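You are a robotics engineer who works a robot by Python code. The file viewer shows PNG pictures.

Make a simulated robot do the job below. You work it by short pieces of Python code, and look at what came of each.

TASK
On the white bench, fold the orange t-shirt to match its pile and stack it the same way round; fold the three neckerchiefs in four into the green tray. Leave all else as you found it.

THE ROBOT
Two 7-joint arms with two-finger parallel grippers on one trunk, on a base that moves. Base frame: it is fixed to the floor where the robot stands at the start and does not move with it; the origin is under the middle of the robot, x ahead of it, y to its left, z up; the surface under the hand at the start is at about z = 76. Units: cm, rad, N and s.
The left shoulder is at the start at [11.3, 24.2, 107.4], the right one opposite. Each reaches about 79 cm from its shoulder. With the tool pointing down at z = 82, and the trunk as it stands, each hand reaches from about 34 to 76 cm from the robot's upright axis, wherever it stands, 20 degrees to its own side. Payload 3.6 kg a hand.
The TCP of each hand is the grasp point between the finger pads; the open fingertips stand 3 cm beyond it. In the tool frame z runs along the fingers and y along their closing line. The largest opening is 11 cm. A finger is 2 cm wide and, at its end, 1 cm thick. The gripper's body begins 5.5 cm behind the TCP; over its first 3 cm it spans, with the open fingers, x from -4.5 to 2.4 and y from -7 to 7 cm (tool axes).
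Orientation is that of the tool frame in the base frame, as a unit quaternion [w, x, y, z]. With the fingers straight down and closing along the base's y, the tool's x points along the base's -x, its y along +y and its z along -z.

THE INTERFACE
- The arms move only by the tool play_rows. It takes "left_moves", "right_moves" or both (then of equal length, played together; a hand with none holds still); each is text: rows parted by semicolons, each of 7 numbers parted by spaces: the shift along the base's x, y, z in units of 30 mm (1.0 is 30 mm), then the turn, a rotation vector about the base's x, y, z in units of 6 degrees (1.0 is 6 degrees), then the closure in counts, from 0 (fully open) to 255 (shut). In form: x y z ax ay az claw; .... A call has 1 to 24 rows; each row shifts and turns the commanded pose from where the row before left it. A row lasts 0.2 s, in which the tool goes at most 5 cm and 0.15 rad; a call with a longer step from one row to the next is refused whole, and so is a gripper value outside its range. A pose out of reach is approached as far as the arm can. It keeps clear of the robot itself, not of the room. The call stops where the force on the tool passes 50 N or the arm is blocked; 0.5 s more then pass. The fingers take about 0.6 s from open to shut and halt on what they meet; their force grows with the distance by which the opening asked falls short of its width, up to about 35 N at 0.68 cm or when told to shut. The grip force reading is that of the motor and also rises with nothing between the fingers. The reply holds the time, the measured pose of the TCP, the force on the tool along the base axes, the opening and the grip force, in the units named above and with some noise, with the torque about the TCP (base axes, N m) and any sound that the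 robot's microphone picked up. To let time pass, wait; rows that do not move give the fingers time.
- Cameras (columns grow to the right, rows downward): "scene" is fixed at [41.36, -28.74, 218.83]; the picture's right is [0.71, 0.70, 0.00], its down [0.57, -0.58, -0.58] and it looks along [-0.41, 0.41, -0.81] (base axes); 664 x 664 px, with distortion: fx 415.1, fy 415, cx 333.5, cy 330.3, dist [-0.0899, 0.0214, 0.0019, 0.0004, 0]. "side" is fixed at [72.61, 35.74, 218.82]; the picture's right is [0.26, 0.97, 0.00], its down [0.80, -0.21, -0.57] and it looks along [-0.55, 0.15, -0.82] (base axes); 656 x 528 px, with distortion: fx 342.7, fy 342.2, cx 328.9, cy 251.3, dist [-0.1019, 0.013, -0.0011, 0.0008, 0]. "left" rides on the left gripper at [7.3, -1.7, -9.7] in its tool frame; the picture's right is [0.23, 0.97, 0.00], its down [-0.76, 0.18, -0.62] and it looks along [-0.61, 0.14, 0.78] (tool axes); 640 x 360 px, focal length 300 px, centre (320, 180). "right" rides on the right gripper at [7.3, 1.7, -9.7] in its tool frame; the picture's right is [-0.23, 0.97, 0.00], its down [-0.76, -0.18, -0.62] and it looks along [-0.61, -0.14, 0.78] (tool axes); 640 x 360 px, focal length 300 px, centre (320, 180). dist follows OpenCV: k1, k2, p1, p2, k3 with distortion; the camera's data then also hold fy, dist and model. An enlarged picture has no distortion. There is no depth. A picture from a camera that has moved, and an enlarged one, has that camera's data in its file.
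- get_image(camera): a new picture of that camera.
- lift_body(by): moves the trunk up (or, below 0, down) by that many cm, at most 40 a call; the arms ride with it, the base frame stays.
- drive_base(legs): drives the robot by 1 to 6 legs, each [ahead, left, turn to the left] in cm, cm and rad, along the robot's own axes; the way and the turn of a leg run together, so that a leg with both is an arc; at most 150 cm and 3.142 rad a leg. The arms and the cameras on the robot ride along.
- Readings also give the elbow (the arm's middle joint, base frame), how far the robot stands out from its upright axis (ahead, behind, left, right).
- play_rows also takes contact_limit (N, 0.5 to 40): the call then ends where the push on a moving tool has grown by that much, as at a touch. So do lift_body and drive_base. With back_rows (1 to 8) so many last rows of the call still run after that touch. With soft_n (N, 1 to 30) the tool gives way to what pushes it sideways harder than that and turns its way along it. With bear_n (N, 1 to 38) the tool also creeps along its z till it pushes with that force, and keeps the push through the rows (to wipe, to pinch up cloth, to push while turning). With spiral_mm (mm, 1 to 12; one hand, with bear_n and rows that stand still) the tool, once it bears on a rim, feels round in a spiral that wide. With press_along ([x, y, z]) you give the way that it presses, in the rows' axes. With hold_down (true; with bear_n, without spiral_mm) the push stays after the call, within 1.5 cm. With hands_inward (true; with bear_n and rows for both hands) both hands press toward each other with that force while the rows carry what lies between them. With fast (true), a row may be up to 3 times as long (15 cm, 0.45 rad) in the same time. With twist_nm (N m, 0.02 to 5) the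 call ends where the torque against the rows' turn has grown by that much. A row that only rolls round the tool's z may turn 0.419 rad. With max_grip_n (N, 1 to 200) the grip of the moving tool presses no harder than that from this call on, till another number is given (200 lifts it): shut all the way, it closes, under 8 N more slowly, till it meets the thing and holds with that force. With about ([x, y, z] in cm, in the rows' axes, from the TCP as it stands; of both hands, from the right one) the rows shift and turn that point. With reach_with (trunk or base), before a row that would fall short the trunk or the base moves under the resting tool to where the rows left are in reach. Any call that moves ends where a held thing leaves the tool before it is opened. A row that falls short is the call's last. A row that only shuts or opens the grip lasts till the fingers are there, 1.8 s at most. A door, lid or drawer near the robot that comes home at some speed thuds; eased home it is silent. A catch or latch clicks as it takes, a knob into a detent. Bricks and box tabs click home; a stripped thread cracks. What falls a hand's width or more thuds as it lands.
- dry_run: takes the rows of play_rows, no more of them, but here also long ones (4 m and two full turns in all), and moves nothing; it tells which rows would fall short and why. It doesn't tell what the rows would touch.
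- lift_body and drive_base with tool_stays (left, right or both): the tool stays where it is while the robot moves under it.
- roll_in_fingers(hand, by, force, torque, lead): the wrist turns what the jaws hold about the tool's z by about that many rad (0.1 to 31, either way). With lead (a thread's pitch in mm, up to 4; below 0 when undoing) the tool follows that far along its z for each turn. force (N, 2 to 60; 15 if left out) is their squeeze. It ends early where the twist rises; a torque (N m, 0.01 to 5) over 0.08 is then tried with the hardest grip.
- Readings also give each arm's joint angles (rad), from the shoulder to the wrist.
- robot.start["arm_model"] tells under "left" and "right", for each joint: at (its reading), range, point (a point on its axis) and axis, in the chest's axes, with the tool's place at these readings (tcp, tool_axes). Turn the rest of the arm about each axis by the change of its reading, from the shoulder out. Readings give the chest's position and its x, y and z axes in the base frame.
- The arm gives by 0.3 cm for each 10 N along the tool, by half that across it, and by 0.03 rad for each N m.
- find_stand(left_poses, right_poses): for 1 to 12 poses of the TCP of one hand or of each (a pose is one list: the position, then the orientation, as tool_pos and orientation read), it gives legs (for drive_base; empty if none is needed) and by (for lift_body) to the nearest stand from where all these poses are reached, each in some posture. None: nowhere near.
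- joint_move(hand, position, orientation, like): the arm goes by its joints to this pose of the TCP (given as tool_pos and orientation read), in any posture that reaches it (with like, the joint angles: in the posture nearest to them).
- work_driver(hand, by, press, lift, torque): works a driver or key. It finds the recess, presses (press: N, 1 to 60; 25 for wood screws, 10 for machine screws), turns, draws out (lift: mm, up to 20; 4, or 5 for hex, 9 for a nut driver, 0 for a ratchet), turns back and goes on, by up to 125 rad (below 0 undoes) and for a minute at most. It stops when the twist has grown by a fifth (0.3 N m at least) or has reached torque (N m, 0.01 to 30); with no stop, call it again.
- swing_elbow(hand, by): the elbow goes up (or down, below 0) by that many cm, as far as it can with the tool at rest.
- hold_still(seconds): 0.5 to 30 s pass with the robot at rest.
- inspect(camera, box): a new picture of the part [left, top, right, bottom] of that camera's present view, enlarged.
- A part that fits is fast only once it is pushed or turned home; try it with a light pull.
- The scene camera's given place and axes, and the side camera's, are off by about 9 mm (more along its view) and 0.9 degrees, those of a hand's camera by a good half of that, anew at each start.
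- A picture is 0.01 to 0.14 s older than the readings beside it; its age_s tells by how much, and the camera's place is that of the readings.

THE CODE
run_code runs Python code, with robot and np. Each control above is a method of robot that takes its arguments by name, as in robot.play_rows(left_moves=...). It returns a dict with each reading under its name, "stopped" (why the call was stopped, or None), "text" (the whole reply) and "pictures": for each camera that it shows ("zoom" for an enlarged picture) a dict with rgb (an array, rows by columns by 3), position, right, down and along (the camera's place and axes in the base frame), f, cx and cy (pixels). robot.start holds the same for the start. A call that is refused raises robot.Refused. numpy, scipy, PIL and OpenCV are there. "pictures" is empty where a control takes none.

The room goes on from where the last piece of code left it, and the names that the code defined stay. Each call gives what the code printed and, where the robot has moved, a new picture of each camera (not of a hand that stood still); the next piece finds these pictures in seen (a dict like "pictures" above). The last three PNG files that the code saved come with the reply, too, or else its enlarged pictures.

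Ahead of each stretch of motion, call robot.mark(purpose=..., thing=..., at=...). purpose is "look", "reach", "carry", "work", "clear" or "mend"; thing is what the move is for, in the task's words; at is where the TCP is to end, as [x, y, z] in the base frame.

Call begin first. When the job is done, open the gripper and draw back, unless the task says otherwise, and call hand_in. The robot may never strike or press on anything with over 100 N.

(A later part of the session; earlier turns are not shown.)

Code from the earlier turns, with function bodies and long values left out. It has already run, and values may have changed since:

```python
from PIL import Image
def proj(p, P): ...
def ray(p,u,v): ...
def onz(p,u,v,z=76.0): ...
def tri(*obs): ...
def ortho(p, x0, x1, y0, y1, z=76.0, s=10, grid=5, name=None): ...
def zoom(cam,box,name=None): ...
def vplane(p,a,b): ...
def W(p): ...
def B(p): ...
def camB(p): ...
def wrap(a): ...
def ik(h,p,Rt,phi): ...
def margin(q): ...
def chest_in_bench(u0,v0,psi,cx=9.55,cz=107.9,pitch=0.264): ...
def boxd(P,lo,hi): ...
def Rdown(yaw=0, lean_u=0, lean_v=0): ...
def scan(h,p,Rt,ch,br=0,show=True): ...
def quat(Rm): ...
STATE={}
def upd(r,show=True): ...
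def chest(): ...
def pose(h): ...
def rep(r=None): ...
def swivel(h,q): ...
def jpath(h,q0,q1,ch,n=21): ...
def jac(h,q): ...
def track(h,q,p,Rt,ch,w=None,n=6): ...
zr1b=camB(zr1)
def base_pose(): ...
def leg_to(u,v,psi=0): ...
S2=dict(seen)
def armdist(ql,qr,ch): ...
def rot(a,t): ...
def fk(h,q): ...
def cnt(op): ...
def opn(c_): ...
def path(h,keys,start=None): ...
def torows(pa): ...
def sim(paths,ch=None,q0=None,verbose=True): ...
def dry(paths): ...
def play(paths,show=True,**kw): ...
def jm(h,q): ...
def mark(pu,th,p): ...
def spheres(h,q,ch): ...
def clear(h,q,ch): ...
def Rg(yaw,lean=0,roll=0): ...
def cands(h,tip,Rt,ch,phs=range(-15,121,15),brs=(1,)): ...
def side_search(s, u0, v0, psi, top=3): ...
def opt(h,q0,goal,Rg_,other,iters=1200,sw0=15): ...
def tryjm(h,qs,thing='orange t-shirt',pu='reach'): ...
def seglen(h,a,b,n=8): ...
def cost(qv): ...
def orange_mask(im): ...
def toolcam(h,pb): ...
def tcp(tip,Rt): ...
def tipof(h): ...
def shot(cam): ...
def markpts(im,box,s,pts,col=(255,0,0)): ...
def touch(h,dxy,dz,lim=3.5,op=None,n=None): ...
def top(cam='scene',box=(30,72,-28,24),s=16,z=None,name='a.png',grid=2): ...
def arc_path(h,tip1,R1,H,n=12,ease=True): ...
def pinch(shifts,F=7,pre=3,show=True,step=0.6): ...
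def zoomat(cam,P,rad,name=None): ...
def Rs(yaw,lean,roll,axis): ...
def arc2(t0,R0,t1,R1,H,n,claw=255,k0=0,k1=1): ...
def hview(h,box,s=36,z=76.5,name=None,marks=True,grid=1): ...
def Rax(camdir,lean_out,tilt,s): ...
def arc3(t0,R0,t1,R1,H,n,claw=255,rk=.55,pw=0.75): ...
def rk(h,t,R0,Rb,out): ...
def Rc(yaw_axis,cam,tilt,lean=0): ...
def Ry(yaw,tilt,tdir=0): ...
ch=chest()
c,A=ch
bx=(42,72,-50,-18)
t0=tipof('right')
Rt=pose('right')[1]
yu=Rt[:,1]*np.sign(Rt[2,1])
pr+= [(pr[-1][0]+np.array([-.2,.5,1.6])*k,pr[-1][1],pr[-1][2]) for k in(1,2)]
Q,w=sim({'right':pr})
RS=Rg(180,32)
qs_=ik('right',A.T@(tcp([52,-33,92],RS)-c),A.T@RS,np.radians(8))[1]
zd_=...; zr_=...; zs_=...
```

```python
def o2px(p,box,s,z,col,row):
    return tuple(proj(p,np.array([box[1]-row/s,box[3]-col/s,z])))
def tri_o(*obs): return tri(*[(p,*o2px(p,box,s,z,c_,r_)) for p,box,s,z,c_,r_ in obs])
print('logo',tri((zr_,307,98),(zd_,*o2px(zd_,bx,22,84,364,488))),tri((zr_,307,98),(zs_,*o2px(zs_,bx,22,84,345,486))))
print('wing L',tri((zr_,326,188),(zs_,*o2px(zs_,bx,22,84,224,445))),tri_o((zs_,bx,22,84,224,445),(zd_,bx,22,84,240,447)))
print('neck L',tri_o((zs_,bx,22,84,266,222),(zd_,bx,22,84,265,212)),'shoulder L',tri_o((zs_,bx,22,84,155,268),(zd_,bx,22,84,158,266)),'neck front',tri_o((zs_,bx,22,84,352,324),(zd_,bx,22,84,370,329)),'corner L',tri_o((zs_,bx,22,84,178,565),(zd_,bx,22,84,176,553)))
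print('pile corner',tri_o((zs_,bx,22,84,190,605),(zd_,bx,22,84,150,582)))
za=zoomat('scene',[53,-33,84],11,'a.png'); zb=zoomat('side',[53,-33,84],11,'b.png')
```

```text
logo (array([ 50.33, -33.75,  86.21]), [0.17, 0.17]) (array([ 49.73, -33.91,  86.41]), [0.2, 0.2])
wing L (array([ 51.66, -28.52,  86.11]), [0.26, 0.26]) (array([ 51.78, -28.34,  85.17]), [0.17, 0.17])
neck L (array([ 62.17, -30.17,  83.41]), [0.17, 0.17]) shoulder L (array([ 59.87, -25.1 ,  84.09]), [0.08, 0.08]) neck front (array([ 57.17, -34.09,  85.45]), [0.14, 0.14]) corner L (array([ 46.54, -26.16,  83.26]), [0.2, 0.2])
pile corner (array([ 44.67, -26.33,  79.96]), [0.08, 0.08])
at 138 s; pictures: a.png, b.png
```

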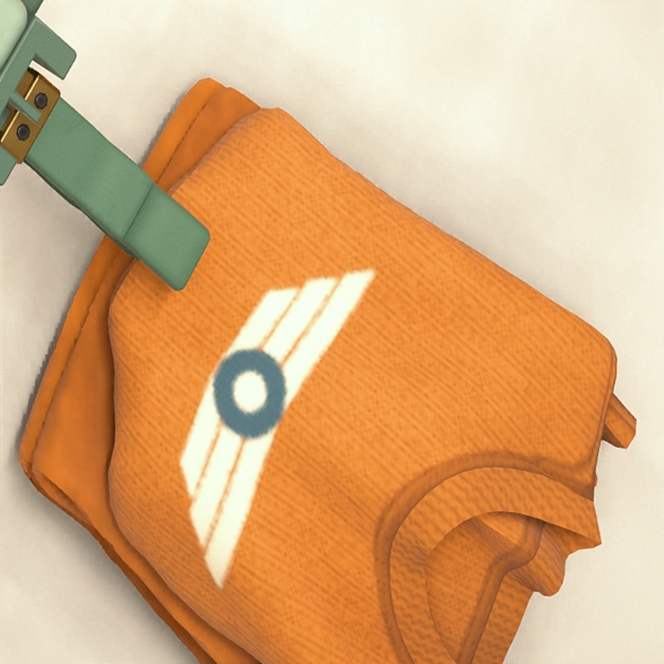

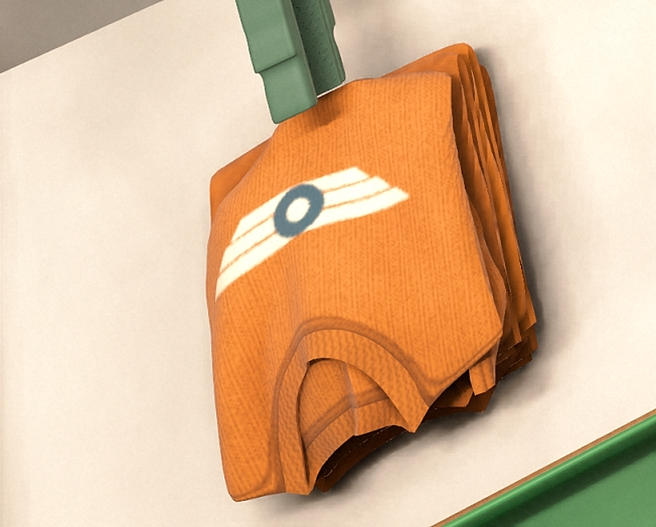

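```python
RS=Rg(180,35); q0=np.array(STATE['right_joint angles'])
qs_=ik('right',A.T@(tcp([47,-33,95],RS)-c),A.T@RS,np.radians(10))[1]
print(qs_,jpath('right',q0,qs_,ch)); print(np.array([c+A@(lambda t,Rt,*_:t+3*Rt[:,2])(*fk('right',q0+(qs_-q0)*k)) for k in np.linspace(0,1,6)]))
r=tryjm('right',[qs_],pu='mend')
zr_=hview('right',(40,66,-46,-20),s=26,z=83,name='a.png',marks=False,grid=2)
```

```text
[ 0.21  0.15 -0.    2.26  0.91 -2.2  -2.26] (np.float64(3.6), np.float64(88.6), {'post': 48.3, 'rackshelf': 51.4, 'wall': 6.4, 'shelf': 20.7, 'table': 8.2, 'torso': 5.1, 'camarm': 6.7})
[[ 45.76 -32.3   87.57]
 [ 47.56 -35.07  88.64]
 [ 48.16 -36.04  89.51]
 [ 48.05 -35.54  90.71]
 [ 47.54 -34.28  92.56]
 [ 46.9  -33.    95.08]]
l tcp [32.51 21.07 88.84] z [ 0.31 -0.04 -0.95] y [-0.14 -0.99 -0.  ] open 4.1 grip 0.0 F [ 0.41  0.04 -0.1 ] 
    q [ 0.17  1.1  -0.65  2.37  1.09 -1.61 -1.79] elb [  9.  45. 109.] post 5.2
r tcp [ 45.13 -32.99  97.58] z [ 0.58  0.   -0.82] y [ 0. -1.  0.] open 3.02 grip 0.1 F [ 0.47  0.43 -0.3 ] 
    q [ 0.21  0.21 -0.04  2.27  0.94 -2.19 -2.2 ] elb [ 12. -37.  95.] torso 6.3
accepted [ 0.21  0.15 -0.    2.26  0.91 -2.2  -2.26] 140.6
at 141 s; pictures: scene, right, side, a.png
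```

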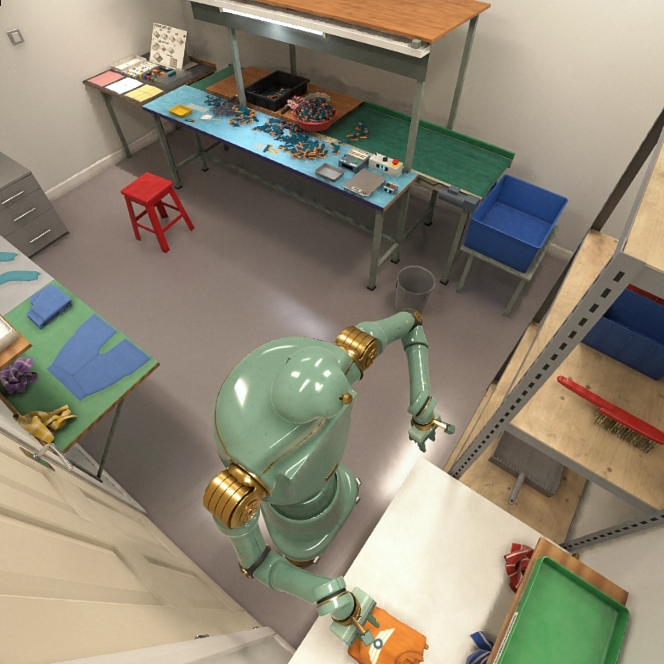

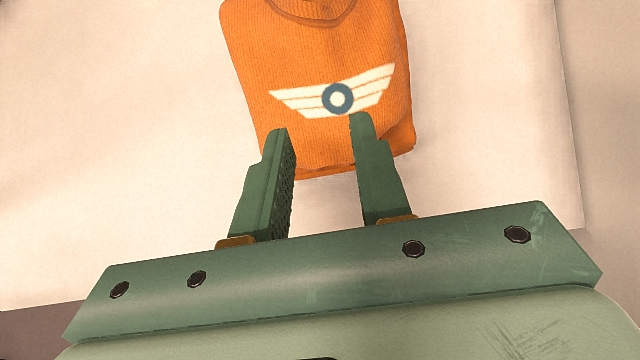

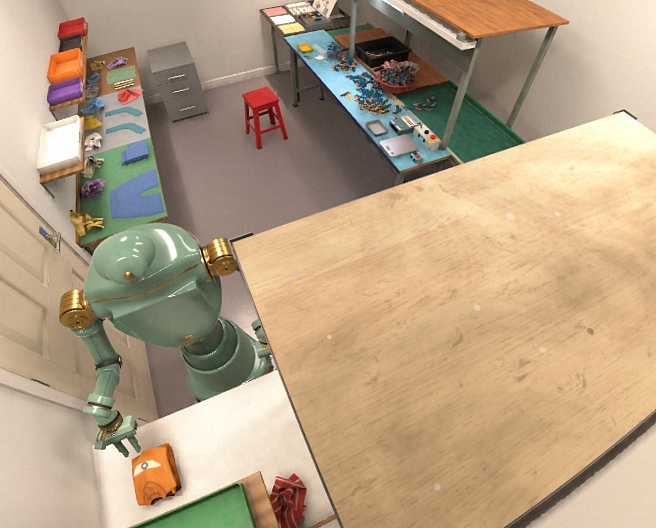

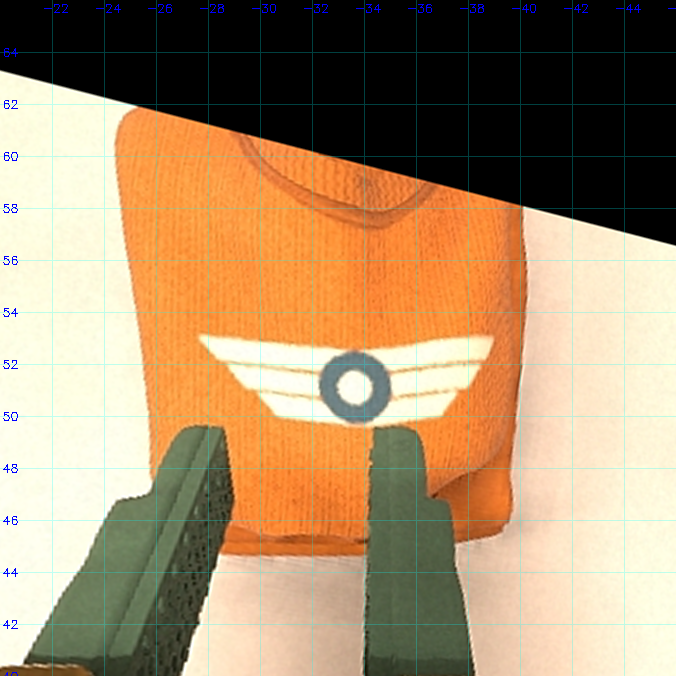

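```python
pr=path('right',[(4,tcp([50,-33.5,87.2],RS),RS,4.0)]); sim({'right':pr})
mark('work','orange t-shirt',tcp([50,-33.5,83],RS)); play({'right':pr},show=False)
r=play({'right':path('right',[(8,tcp([50,-33.5,82.2],RS),RS,None)])},contact_limit=3); print(tipof('right'))
im,zd_=top('side',box=bx,s=22,z=84,name='a.png'); im,zs_=top('scene',box=bx,s=22,z=84,name='b.png')
```

```text
sim 4 rows {}
    right [ 0.17  0.29 -0.12  2.01  0.71 -1.72 -2.38] sw 21
STOPPED: stopped in row 7 (right hand): the force on the tool changed by as much as was asked; the commanded pose now lies on the row's line, as far along as the tool got
   right joints allow a turn about the tool's z of : [1.047, -2.094]
   stopped in row 7 (right hand) : the force on the tool changed by as much as was asked; the commanded pose now lies on the row's line, as far along as the tool got
l tcp [32.49 21.07 88.85] z [ 0.31 -0.04 -0.95] y [-0.14 -0.99 -0.  ] open 4.1 grip 0.1 F [ 0.31  0.05 -0.1 ] 
    q [ 0.16  1.1  -0.65  2.37  1.09 -1.61 -1.8 ] elb [  9.  45. 109.] post 5.3
r tcp [ 48.28 -33.49  86.34] z [ 0.57 -0.01 -0.82] y [-0.01 -1.    0.  ] open 4.01 grip 0.1 F [0.56 0.32 1.3 ] 
    q [ 0.14  0.3  -0.15  1.93  0.63 -1.57 -2.41] elb [ 10. -40.  95.] torso 7.9
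[ 50.   -33.51  83.88]
at 144 s; pictures: scene, right, side, a.png, b.png
```

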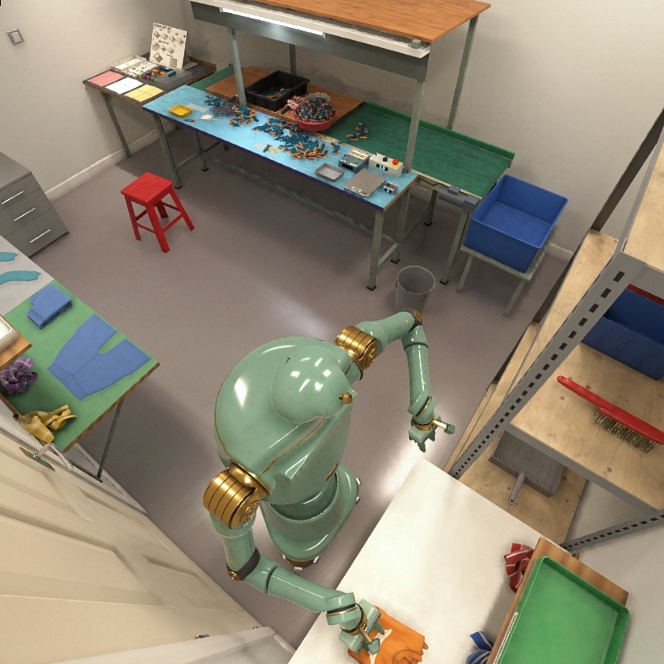

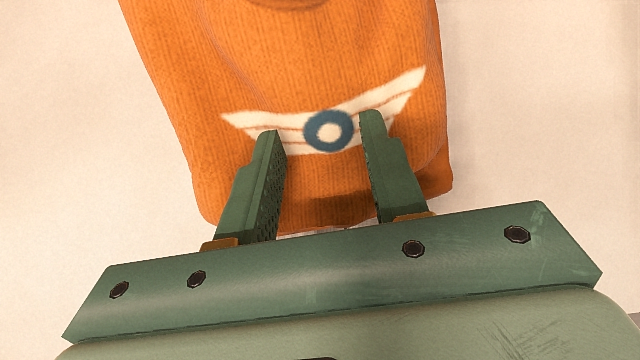

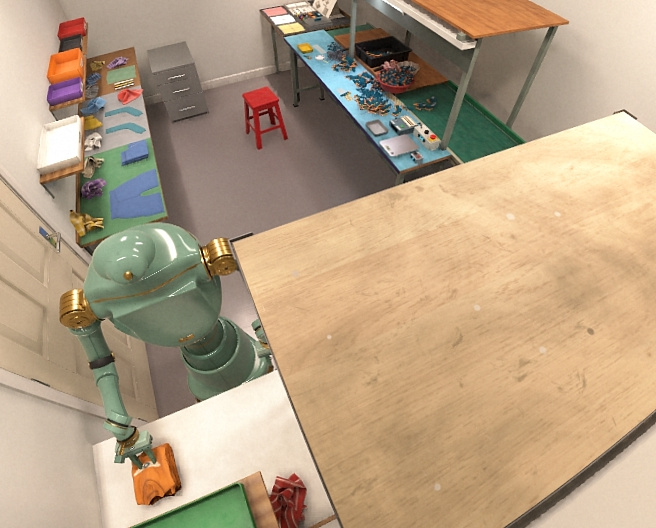

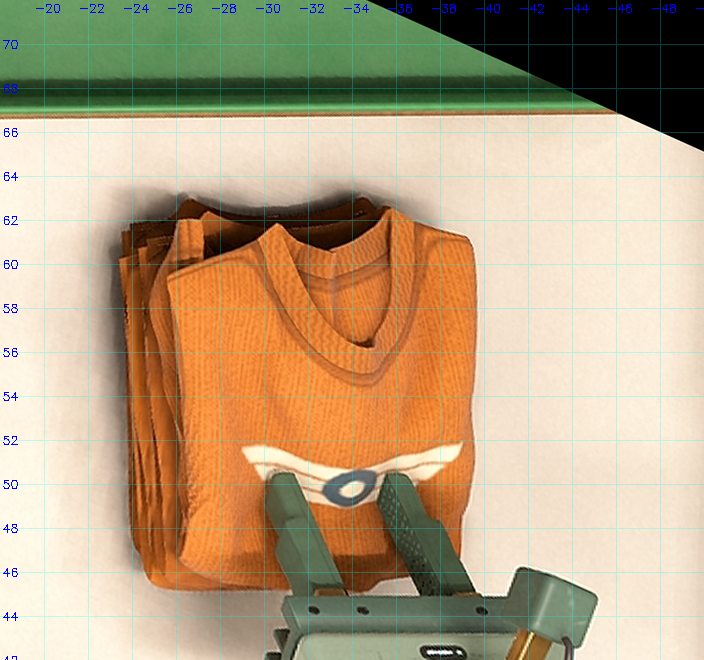

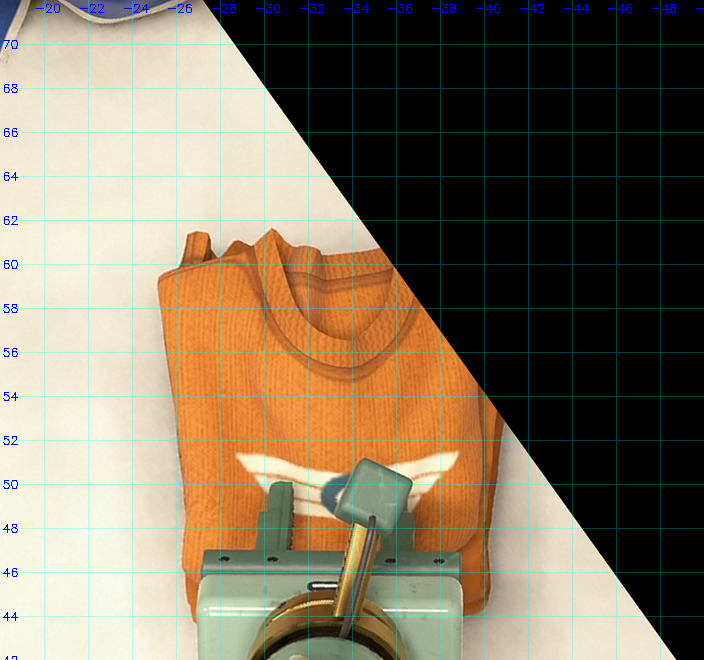

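```python
t0=tipof('right'); RS2=Rg(180,42)
pr=path('right',[(4,tcp(t0+[0,0,.1],RS),RS,6.0),(3,tcp(t0+[-.5,0,4],RS),RS,6.5),(3,tcp([43,-33.3,86],RS2),RS2,8.0),(4,tcp([41.3,-33.3,79.3],RS2),RS2,8.0)])
Q,w=sim({'right':pr})
if w['r.wall'][0]>2.5:
    mark('work','orange t-shirt',pr[-1][0]); r=play({'right':pr})
    im,zd_=top('side',box=bx,s=22,z=84,name='a.png'); im,zs_=top('scene',box=bx,s=22,z=84,name='b.png'); zr_=hview('right',(38,56,-44,-22),s=30,z=79.5,name='c.png',grid=1)
```

```text
sim 14 rows {}
    right [-0.24  0.35 -0.16  2.06  0.33 -1.12 -2.46] sw 30
   right joints allow a turn about the tool's z of : [1.047, -2.443]
l tcp [32.5  21.07 88.85] z [ 0.31 -0.04 -0.95] y [-0.14 -0.99 -0.  ] open 4.1 grip 0.0 F [ 0.38 -0.16 -0.2 ] 
    q [ 0.16  1.1  -0.65  2.37  1.09 -1.61 -1.8 ] elb [  9.  45. 109.] post 5.2
r tcp [ 39.32 -33.26  81.51] z [ 0.67  0.   -0.74] y [ 0. -1. -0.] open 7.94 grip 0.2 F [ 0.3  -0.05  0.1 ] 
    q [-0.24  0.35 -0.16  2.06  0.33 -1.12 -2.46] elb [ -1. -41.  96.] table 7.7
at 148 s; pictures: scene, right, side, a.png, b.png, c.png
```

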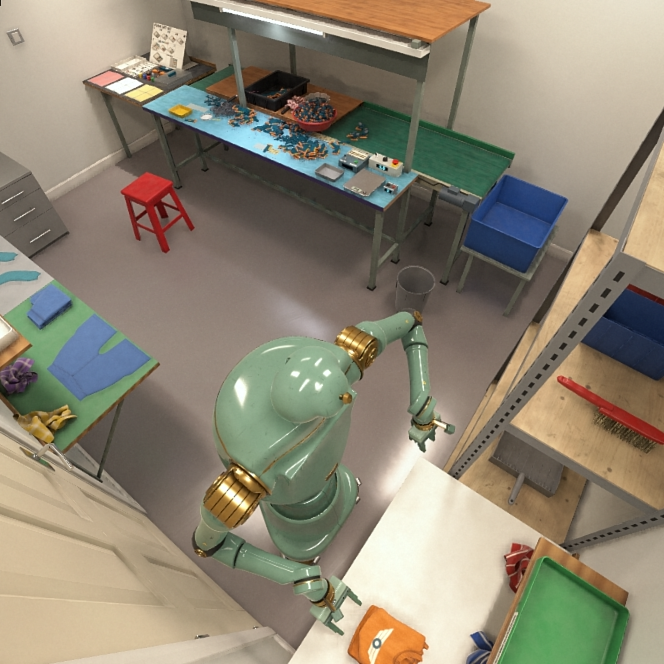

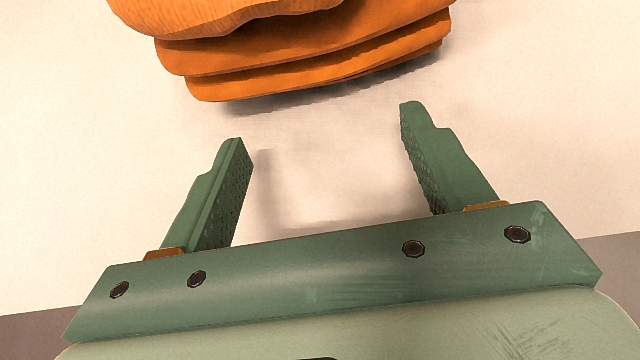

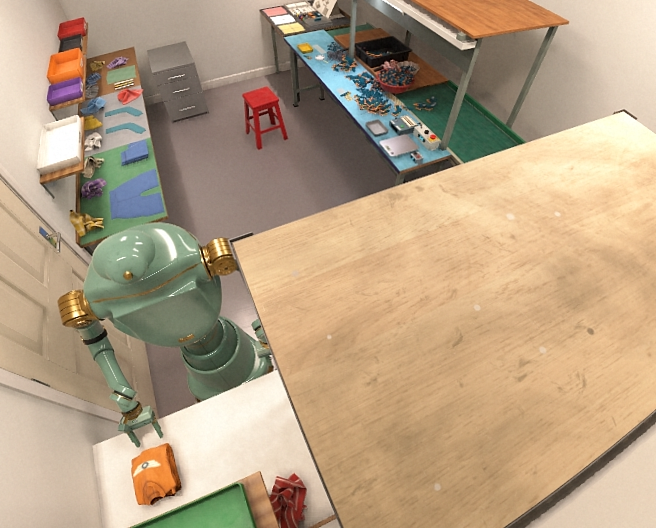

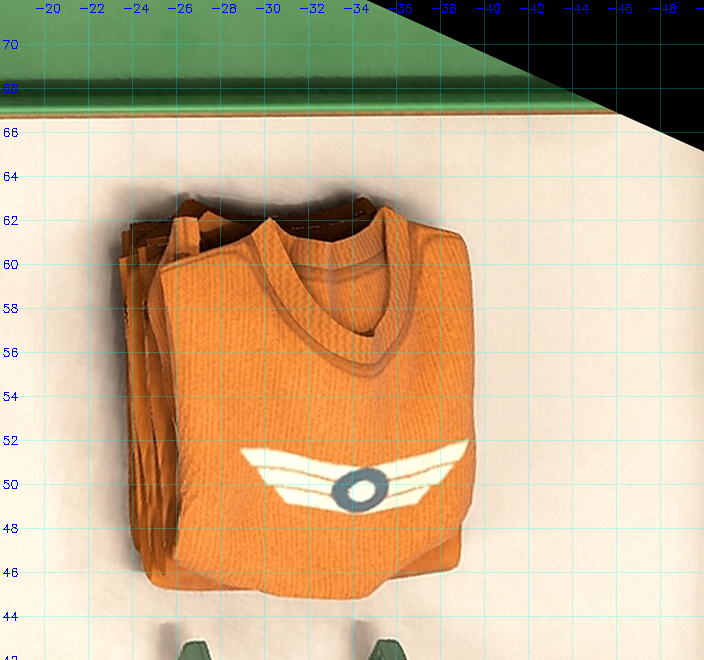

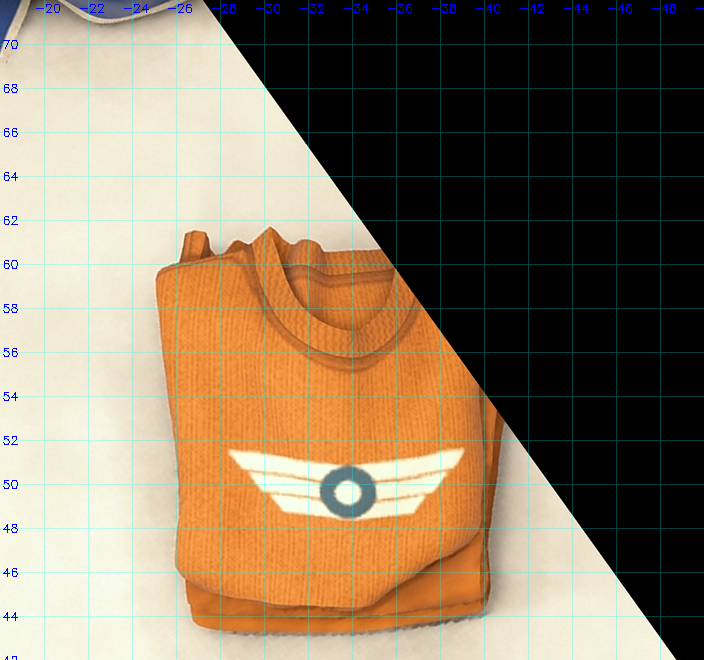

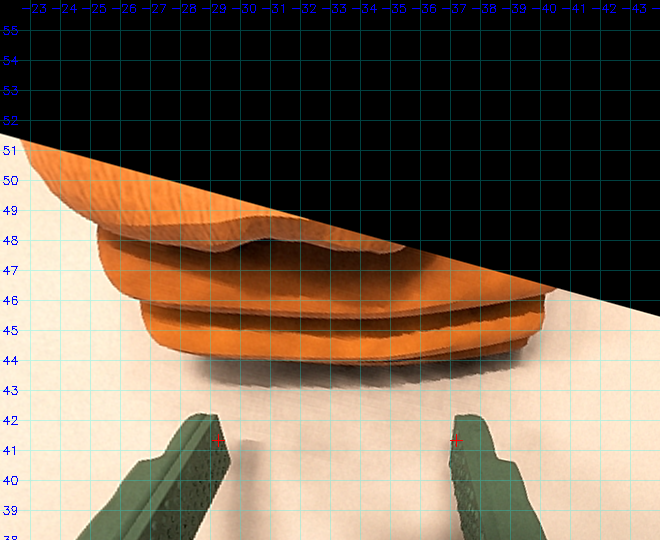

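```python
mark('mend','pile of t-shirts',tcp([45.9,-33.3,79.0],RS2))
r=play({'right':path('right',[(3,tcp([43.2,-33.3,79.0],RS2),RS2,None),(6,tcp([45.9,-33.3,79.0],RS2),RS2,None)])},contact_limit=6)
RS3=Rg(180,38)
pr=path('right',[(2,tcp([44,-33,79.6],RS2),RS2,None),(6,tcp([45,-24,92],RS3),RS3,4.0)]); Q,w=sim({'right':pr})
mark('clear','orange t-shirt',pr[-1][0]); r=play({'right':pr})
im,zd_=top('side',box=bx,s=22,z=84,name='a.png'); im,zs_=top('scene',box=bx,s=22,z=84,name='b.png')
```

```text
right joints allow a turn about the tool's z of : [1.047, -2.443]
l tcp [32.5  21.06 88.85] z [ 0.31 -0.04 -0.95] y [-0.14 -0.99 -0.  ] open 4.1 grip 0.1 F [ 0.38 -0.16 -0.1 ] 
    q [ 0.16  1.1  -0.65  2.37  1.09 -1.61 -1.8 ] elb [  9.  44. 109.] post 5.3
r tcp [ 43.87 -33.31  81.29] z [ 0.67  0.   -0.74] y [ 0. -1.  0.] open 7.94 grip 0.0 F [-0.02  0.51  1.1 ] 
    q [-0.09  0.34 -0.18  1.93  0.37 -1.15 -2.48] elb [  3. -41.  95.] table 7.3
sim 8 rows {'r.torso': (0.42, 8)}
    right [ 0.08 -0.   -0.25  2.26  0.47 -1.95 -2.31] sw -4
   right joints allow a turn about the tool's z of : [0.175, -2.443]
l tcp [32.51 21.07 88.84] z [ 0.3  -0.04 -0.95] y [-0.14 -0.99 -0.  ] open 4.1 grip 0.0 F [ 0.3  -0.05 -0.1 ] 
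    q [ 0.16  1.1  -0.65  2.37  1.09 -1.61 -1.79] elb [  9.  44. 109.] post 5.2
r tcp [ 43.16 -24.    94.36] z [ 0.62 -0.   -0.78] y [-0. -1.  0.] open 3.98 grip 0.0 F [ 0.54  0.22 -0.2 ] 
    q [ 0.07 -0.01 -0.26  2.27  0.46 -1.95 -2.31] elb [  8. -30.  94.] torso 0.4
at 152 s; pictures: scene, right, side, a.png, b.png
```

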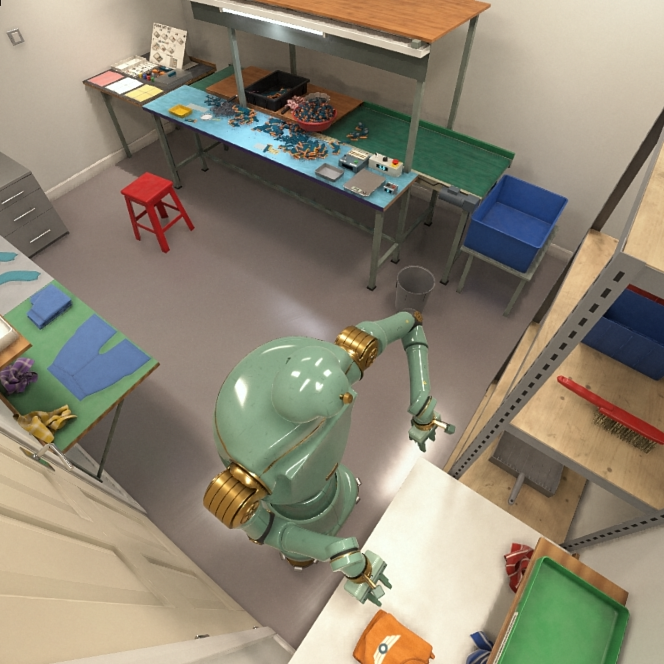

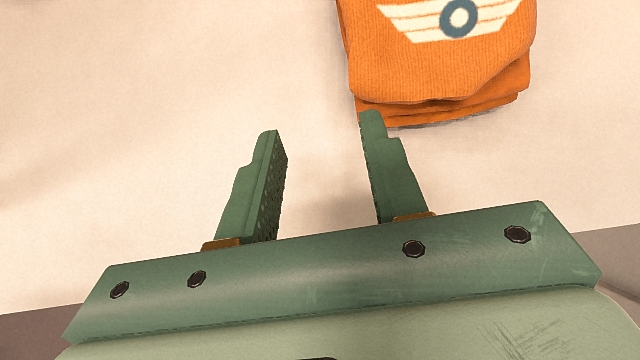

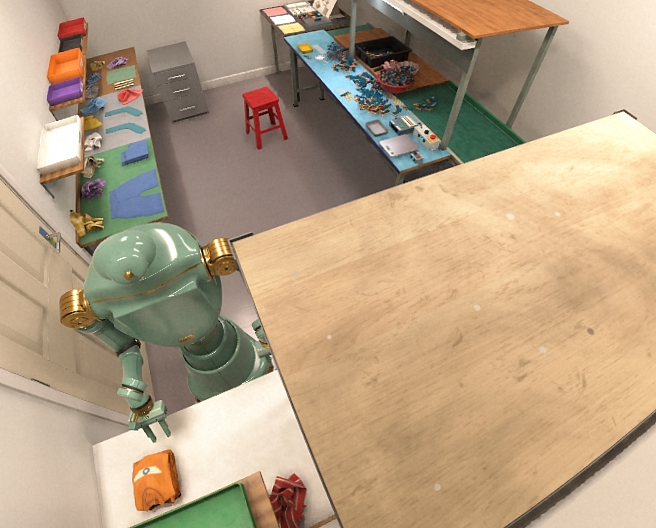

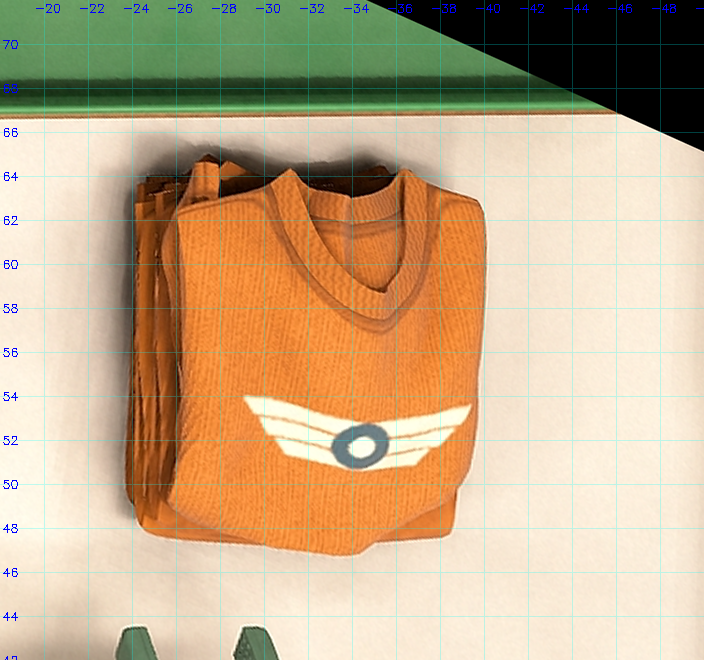

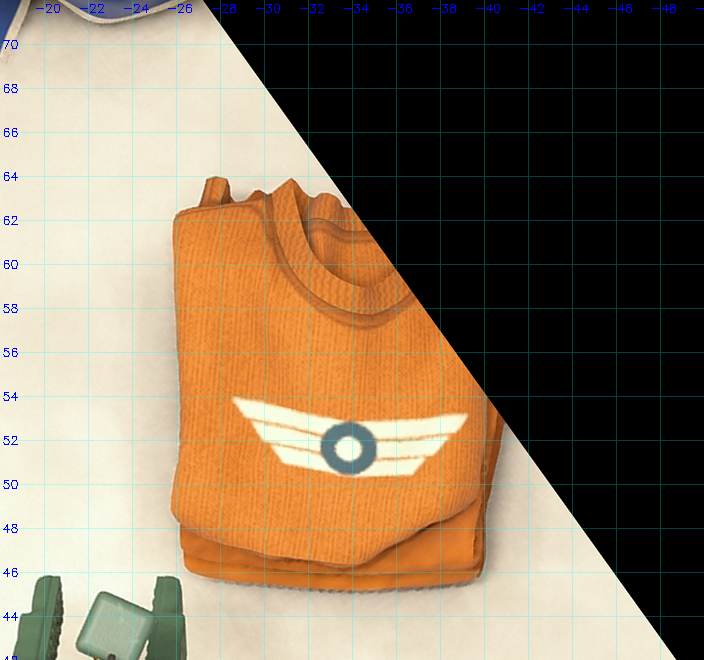

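```python
ch=chest(); c,A=ch; q0=np.array(STATE['left_joint angles'])
RLp=Rg(150,45); qn=ik('left',A.T@(tcp([42,6,92],RLp)-c),A.T@RLp,np.radians(20))[1]
print(qn,jpath('left',q0,qn,ch),clear('left',qn,chest_in_bench(5,-7,0,3.67,124.95,.098)))
r=tryjm('left',[qn],thing='neckerchiefs')
if r is not None:
    leg=leg_to(5,-7); mark('reach','neckerchiefs',pose('right')[0]+[5,0,0]); r=upd(robot.drive_base(legs=[leg])); print(base_pose())
    zoomat('scene',[76,-20,79],10,'a.png')
```

```text
[ 0.03  0.36 -0.35  2.34  0.79 -1.59 -2.62] (np.float64(1.3), np.float64(88.9), {'post': 5.1, 'rackshelf': 17.5, 'wall': 58.9, 'shelf': 27.2, 'table': 17.2, 'torso': 8.5, 'camarm': 8.1}) {'post': np.float64(6.479233574525834), 'rackshelf': np.float64(14.85940130042713), 'wall': np.float64(58.55810428519119), 'shelf': np.float64(22.10752224399026), 'table': np.float64(19.67980192499603), 'torso': np.float64(8.548447477116476), 'camarm': np.float64(9.422583162450834)}
l tcp [40.09  7.15 94.23] z [ 0.61 -0.35 -0.71] y [-0.5  -0.86  0.  ] open 4.1 grip 0.0 F [ 0.11  0.08 -0.8 ] 
    q [ 0.07  0.46 -0.42  2.34  0.79 -1.54 -2.53] elb [ 7. 30. 96.] post 8.2
r tcp [ 43.14 -24.03  94.29] z [ 0.62 -0.   -0.78] y [-0. -1. -0.] open 3.98 grip 0.1 F [0.54 0.22 0.1 ] 
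    q [ 0.07 -0.   -0.26  2.27  0.46 -1.94 -2.31] elb [  8. -30.  94.] torso 0.5
accepted [ 0.03  0.36 -0.35  2.34  0.79 -1.59 -2.62] 153.9
l tcp [45.21  6.96 94.2 ] z [ 0.61 -0.36 -0.71] y [-0.5  -0.86 -0.  ] open 4.1 grip 0.1 F [ 0.31  0.05 -0.6 ] 
    q [ 0.07  0.46 -0.42  2.34  0.79 -1.54 -2.53] elb [13. 30. 96.] post 6.2
r tcp [ 48.22 -24.18  94.3 ] z [ 0.62 -0.   -0.78] y [-0.01 -1.   -0.  ] open 3.98 grip 0.0 F [0.33 0.15 0.1 ] 
    q [ 0.07 -0.   -0.26  2.27  0.46 -1.94 -2.31] elb [ 13. -30.  94.] torso 0.5
(np.float64(5.351136337576153), np.float64(-6.994357718666673), np.float64(-0.002824961931483988))
at 155 s; pictures: scene, right, left, side, a.png
```

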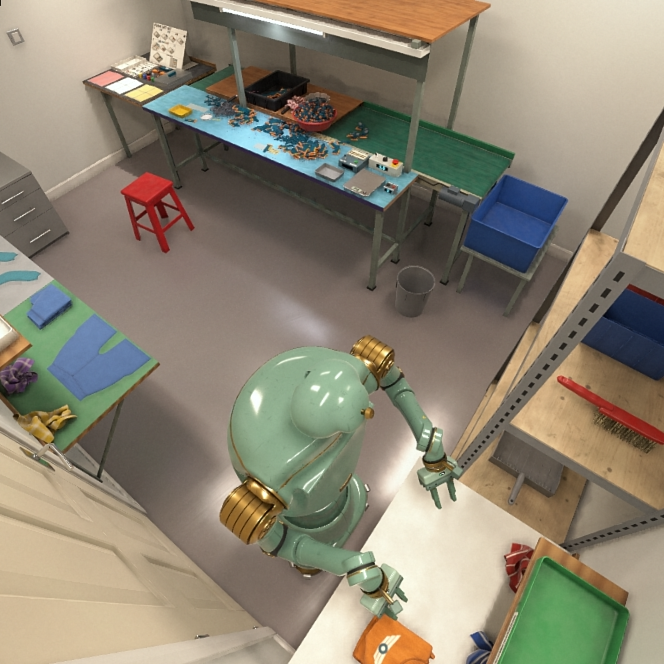

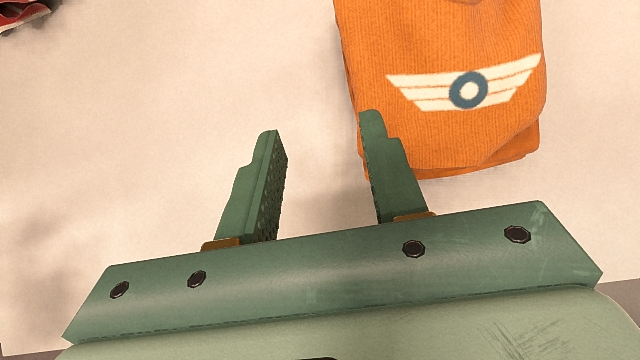

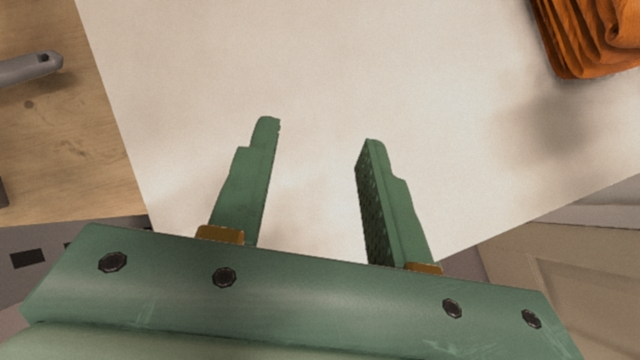

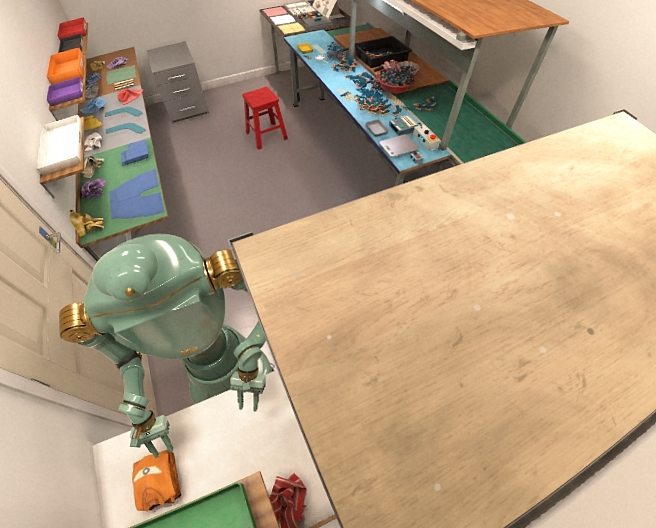

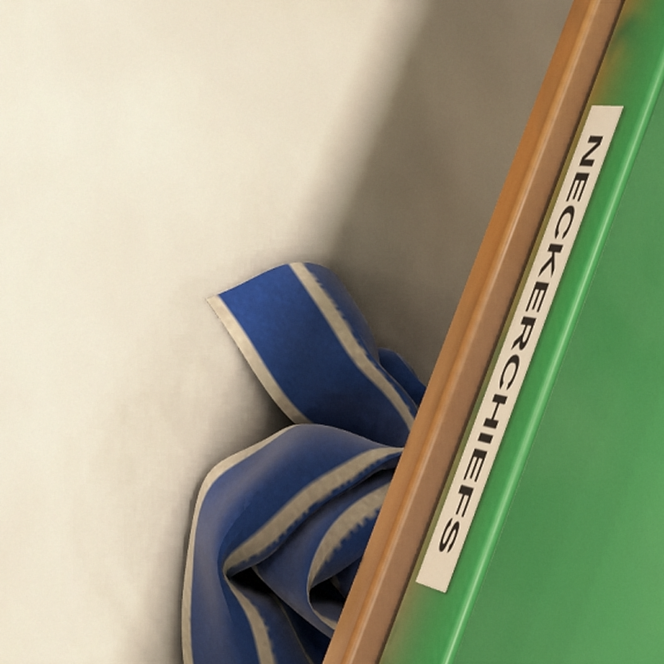

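```python
RA=Rg(192,50)
pr=path('right',[(8,tcp([68.5,-17.2,82.5],RA),RA,3.0)]); Q,w=sim({'right':pr})
mark('reach','blue neckerchief',pr[-1][0]); r=play({'right':pr})
zr_=hview('right',(64,88,-32,-6),s=28,z=76.8,name='a.png',grid=1)
zz=camB(zoom('right',[180,0,460,160],'b.png'))
```

```text
sim 8 rows {'r.torso': (1.65, 1)}
    right [ 0.51  0.1  -0.5   1.32  0.26 -0.94 -2.55] sw 16
   right joints allow a turn about the tool's z of : [1.047, -2.269]
l tcp [45.18  6.97 94.21] z [ 0.61 -0.36 -0.71] y [-0.5  -0.86 -0.  ] open 4.1 grip 0.1 F [ 0.11  0.08 -0.6 ] 
    q [ 0.07  0.46 -0.42  2.34  0.79 -1.54 -2.53] elb [12. 30. 96.] post 6.2
r tcp [ 66.2  -17.66  84.47] z [ 0.75  0.16 -0.64] y [ 0.21 -0.98  0.  ] open 2.99 grip 0.2 F [ 0.39 -0.06  0.1 ] 
    q [ 0.52  0.11 -0.52  1.32  0.27 -0.94 -2.53] elb [ 26. -33.  97.] torso 4.6
at 158 s; pictures: scene, right, side, a.png, b.png
```

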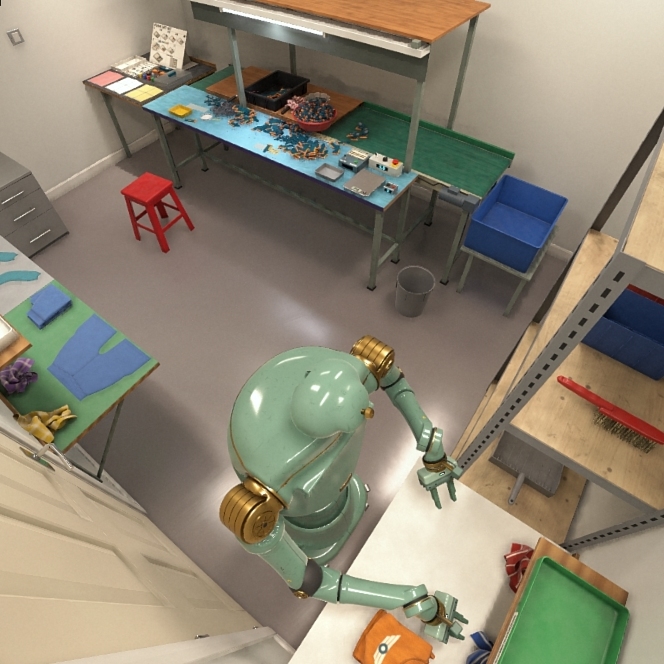

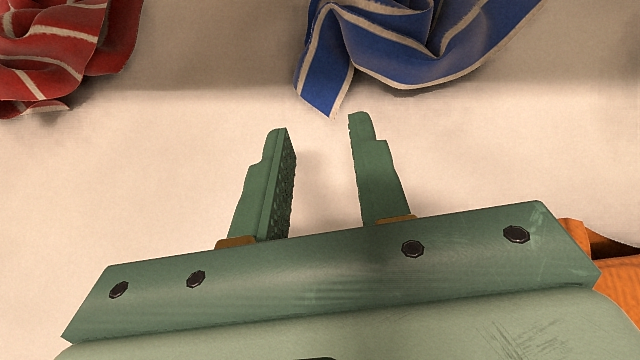

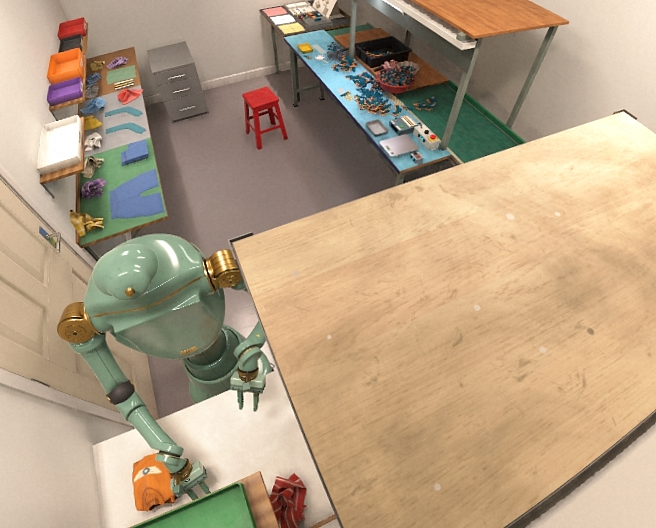

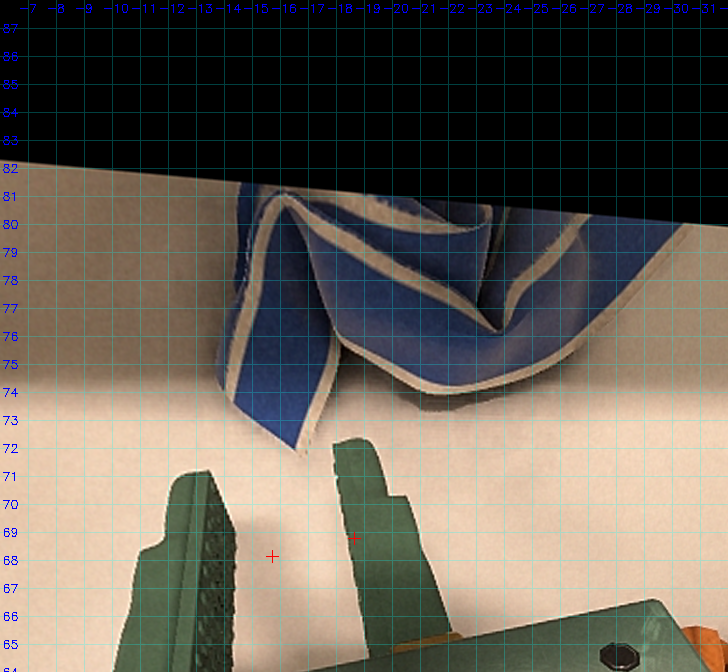

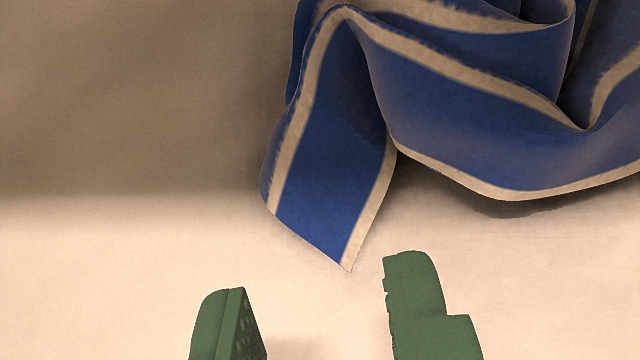

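```python
zc=zoomat('scene',[76,-20,79],10,'a.png')
print(tri((zz,348,272),(zc,207,297)),tri((zz,274,212),(zc,297,265)),tri((zz,388,140),(zc,300,425)))
```

```text
(array([ 69.53, -17.82,  82.18]), [0.14, 0.14]) (array([ 72.35, -15.05,  79.45]), [0.03, 0.03]) (array([ 74.02, -18.61,  80.01]), [0.39, 0.39])
at 158 s; pictures: a.png
```

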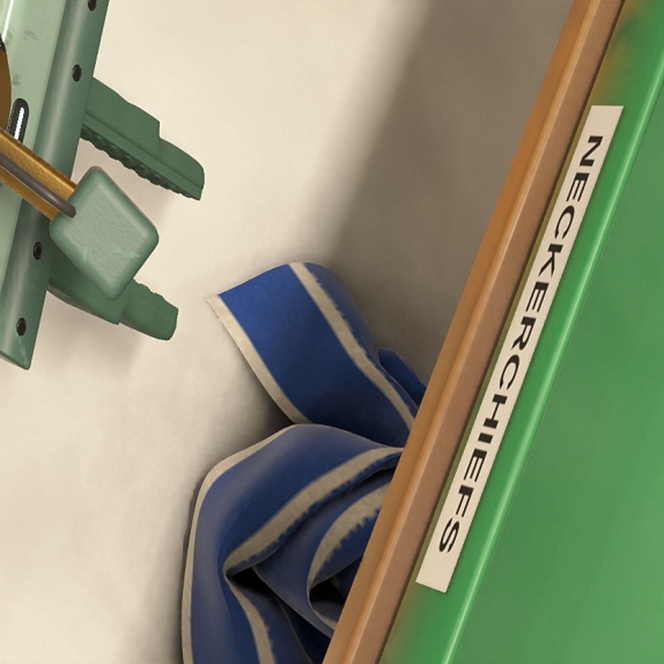

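```python
print(tri((zz,348,272),(zr1b,476,211)),tri((zz,274,212),(zr1b,501,218)),tri((zz,388,140),(zr1b,473,247)))
print(tri((zc,207,297),(zr1b,476,211)), onz(zr1b,381,297,76.6), onz(camB(S2['right']),291,211,76.6))
```

```text
(array([ 72.22, -16.6 ,  75.34]), [0.03, 0.03]) (array([ 74.2 , -14.1 ,  75.55]), [0.15, 0.15]) (array([ 75.86, -18.01,  77.01]), [0.1, 0.1])
(array([ 70.99, -16.89,  76.72]), [0.38, 0.38]) [ 80.   -30.87  76.6 ] [ 79.58 -30.84  76.6 ]
at 158 s; pictures: none, as the robot has not moved
```

```python
def tip_for_contact(cp,Rt,z):
    x=Rt[:,0]*np.sign(Rt[2,0]) if abs(Rt[2,0])>.05 else np.zeros(3)
    return np.array([cp[0],cp[1],z])+x*1.0
RA=Rg(194,50); tp=tip_for_contact([73.5,-16.15],RA,76.95)
pr=path('right',[(5,tcp(tp,RA),RA,2.3)]); Q,w=sim({'right':pr}); t=dry({'right':pr})
if 'every row' in t:
    mark('reach','blue neckerchief',pr[-1][0]); r=play({'right':pr},contact_limit=4); zoom('right',[200,20,440,200],'a.png')
```

```text
sim 5 rows {'r.table': (4.41, 5), 'r.torso': (4.62, 5)}
    right [ 0.78 -0.   -0.61  0.68  0.26 -0.51 -2.68] sw 23
dry: every row is in reach
   right joints allow a turn about the tool's z of : [2.618, -2.269]
l tcp [45.19  6.97 94.21] z [ 0.61 -0.36 -0.71] y [-0.5  -0.86  0.  ] open 4.1 grip 0.2 F [ 0.33  0.15 -0.6 ] 
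    q [ 0.07  0.46 -0.42  2.34  0.79 -1.54 -2.53] elb [13. 30. 96.] post 6.2
r tcp [ 71.96 -16.57  79.61] z [ 0.74  0.18 -0.65] y [ 0.24 -0.97  0.  ] open 2.29 grip 0.1 F [0.23 0.17 0.3 ] 
    q [ 0.78 -0.01 -0.6   0.68  0.25 -0.52 -2.68] elb [ 32. -29. 102.] table 4.5
at 162 s; pictures: scene, right, side, a.png
```

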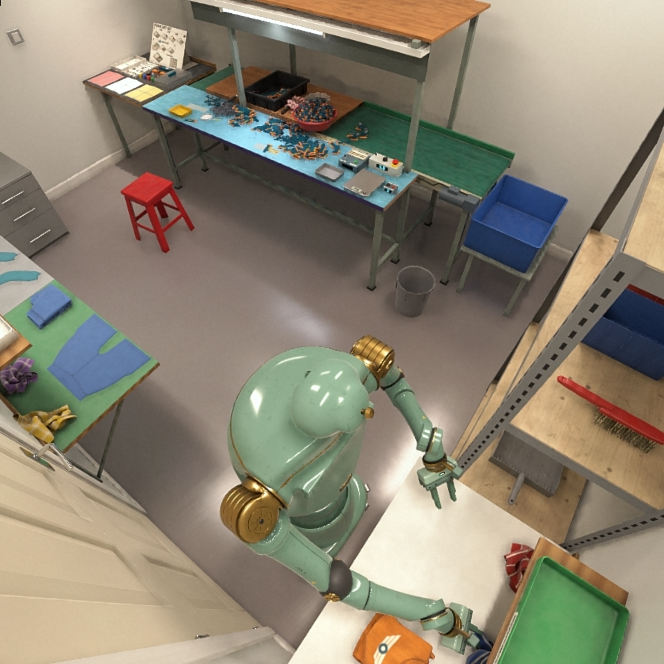

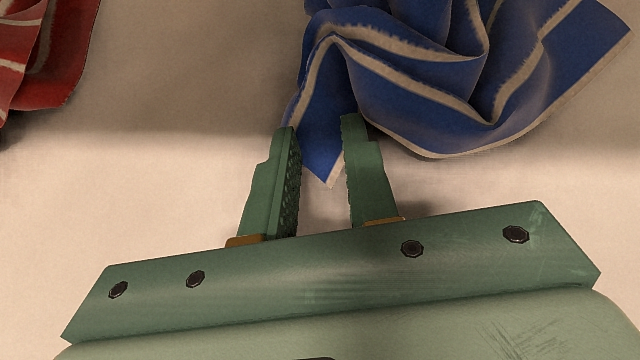

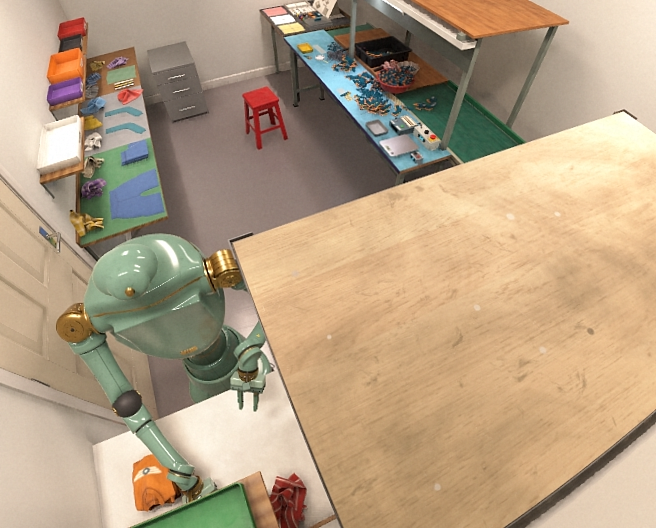

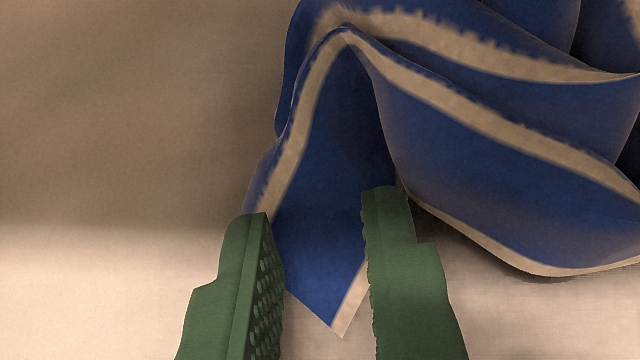

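```python
rep()
for c in ['scene','side','right','left']:
    shot(c)
```

```text
l tcp [45.19  6.97 94.21] z [ 0.61 -0.36 -0.71] y [-0.5  -0.86  0.  ] open 4.1 grip 0.2 F [ 0.33  0.15 -0.6 ] 
    q [ 0.07  0.46 -0.42  2.34  0.79 -1.54 -2.53] elb [13. 30. 96.] post 6.2
r tcp [ 71.96 -16.57  79.61] z [ 0.74  0.18 -0.65] y [ 0.24 -0.97  0.  ] open 2.29 grip 0.1 F [0.23 0.17 0.3 ] 
    q [ 0.78 -0.01 -0.6   0.68  0.25 -0.52 -2.68] elb [ 32. -29. 102.] table 4.5
at 162 s; pictures: none, as the robot has not moved
```

```python
ims=[robot.get_image(camera=c)['pictures'][c]['rgb'] for c in ['scene','side','right','left']]
Image.fromarray(np.hstack([np.pad(ims[0],((0,0),(0,0),(0,0))),np.pad(ims[1],((0,136),(0,0),(0,0)))])).save('a.png')
Image.fromarray(ims[2]).resize((1280,720),Image.LANCZOS).save('b.png')
Image.fromarray(ims[3]).resize((1280,720),Image.LANCZOS).save('c.png')
print(robot.start.get('text','')[:3000])
```

```text
t: 0.0
left_tool_pos: [37.09, 17.79, 96.29]
left_orientation: [-0.004, -0.004, 1.0, -0.001]
left_contact_force: [0.0, 0.0, 0.0]
left_ft_torque: [0.0, 0.0, 0.0]
left_opening: 11.0
left_grip_force: 0.0
left_joint angles: [-0.454, 2.384, 0.962, 2.381, 2.442, -1.419, 1.756]
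left_elbow: [28.61, 43.9, 124.6]
right_tool_pos: [46.83, -11.08, 92.37]
right_orientation: [-0.001, -0.005, 1.0, 0.0]
right_contact_force: [0.0, 0.0, 0.0]
right_ft_torque: [0.0, 0.0, 0.0]
right_opening: 11.0
right_grip_force: 0.1
right_joint angles: [2.14, 0.562, -1.796, 1.972, -1.873, 1.703, -2.307]
right_elbow: [38.09, -38.39, 115.21]
trunk travel left (down, up): [-19.2, 57.1]
robot x, y, heading: [-0.11, -0.1, -0.005]
stands out: [53.0, 27.0, 51.0, 45.0]
chest position: [9.45, -0.0, 107.89]
chest axes: [[0.9653, 0.0, -0.261], [0.0, 1.0, 0.0], [0.261, 0.0, 0.9653]]
at 162 s; pictures: a.png, b.png, c.png
```

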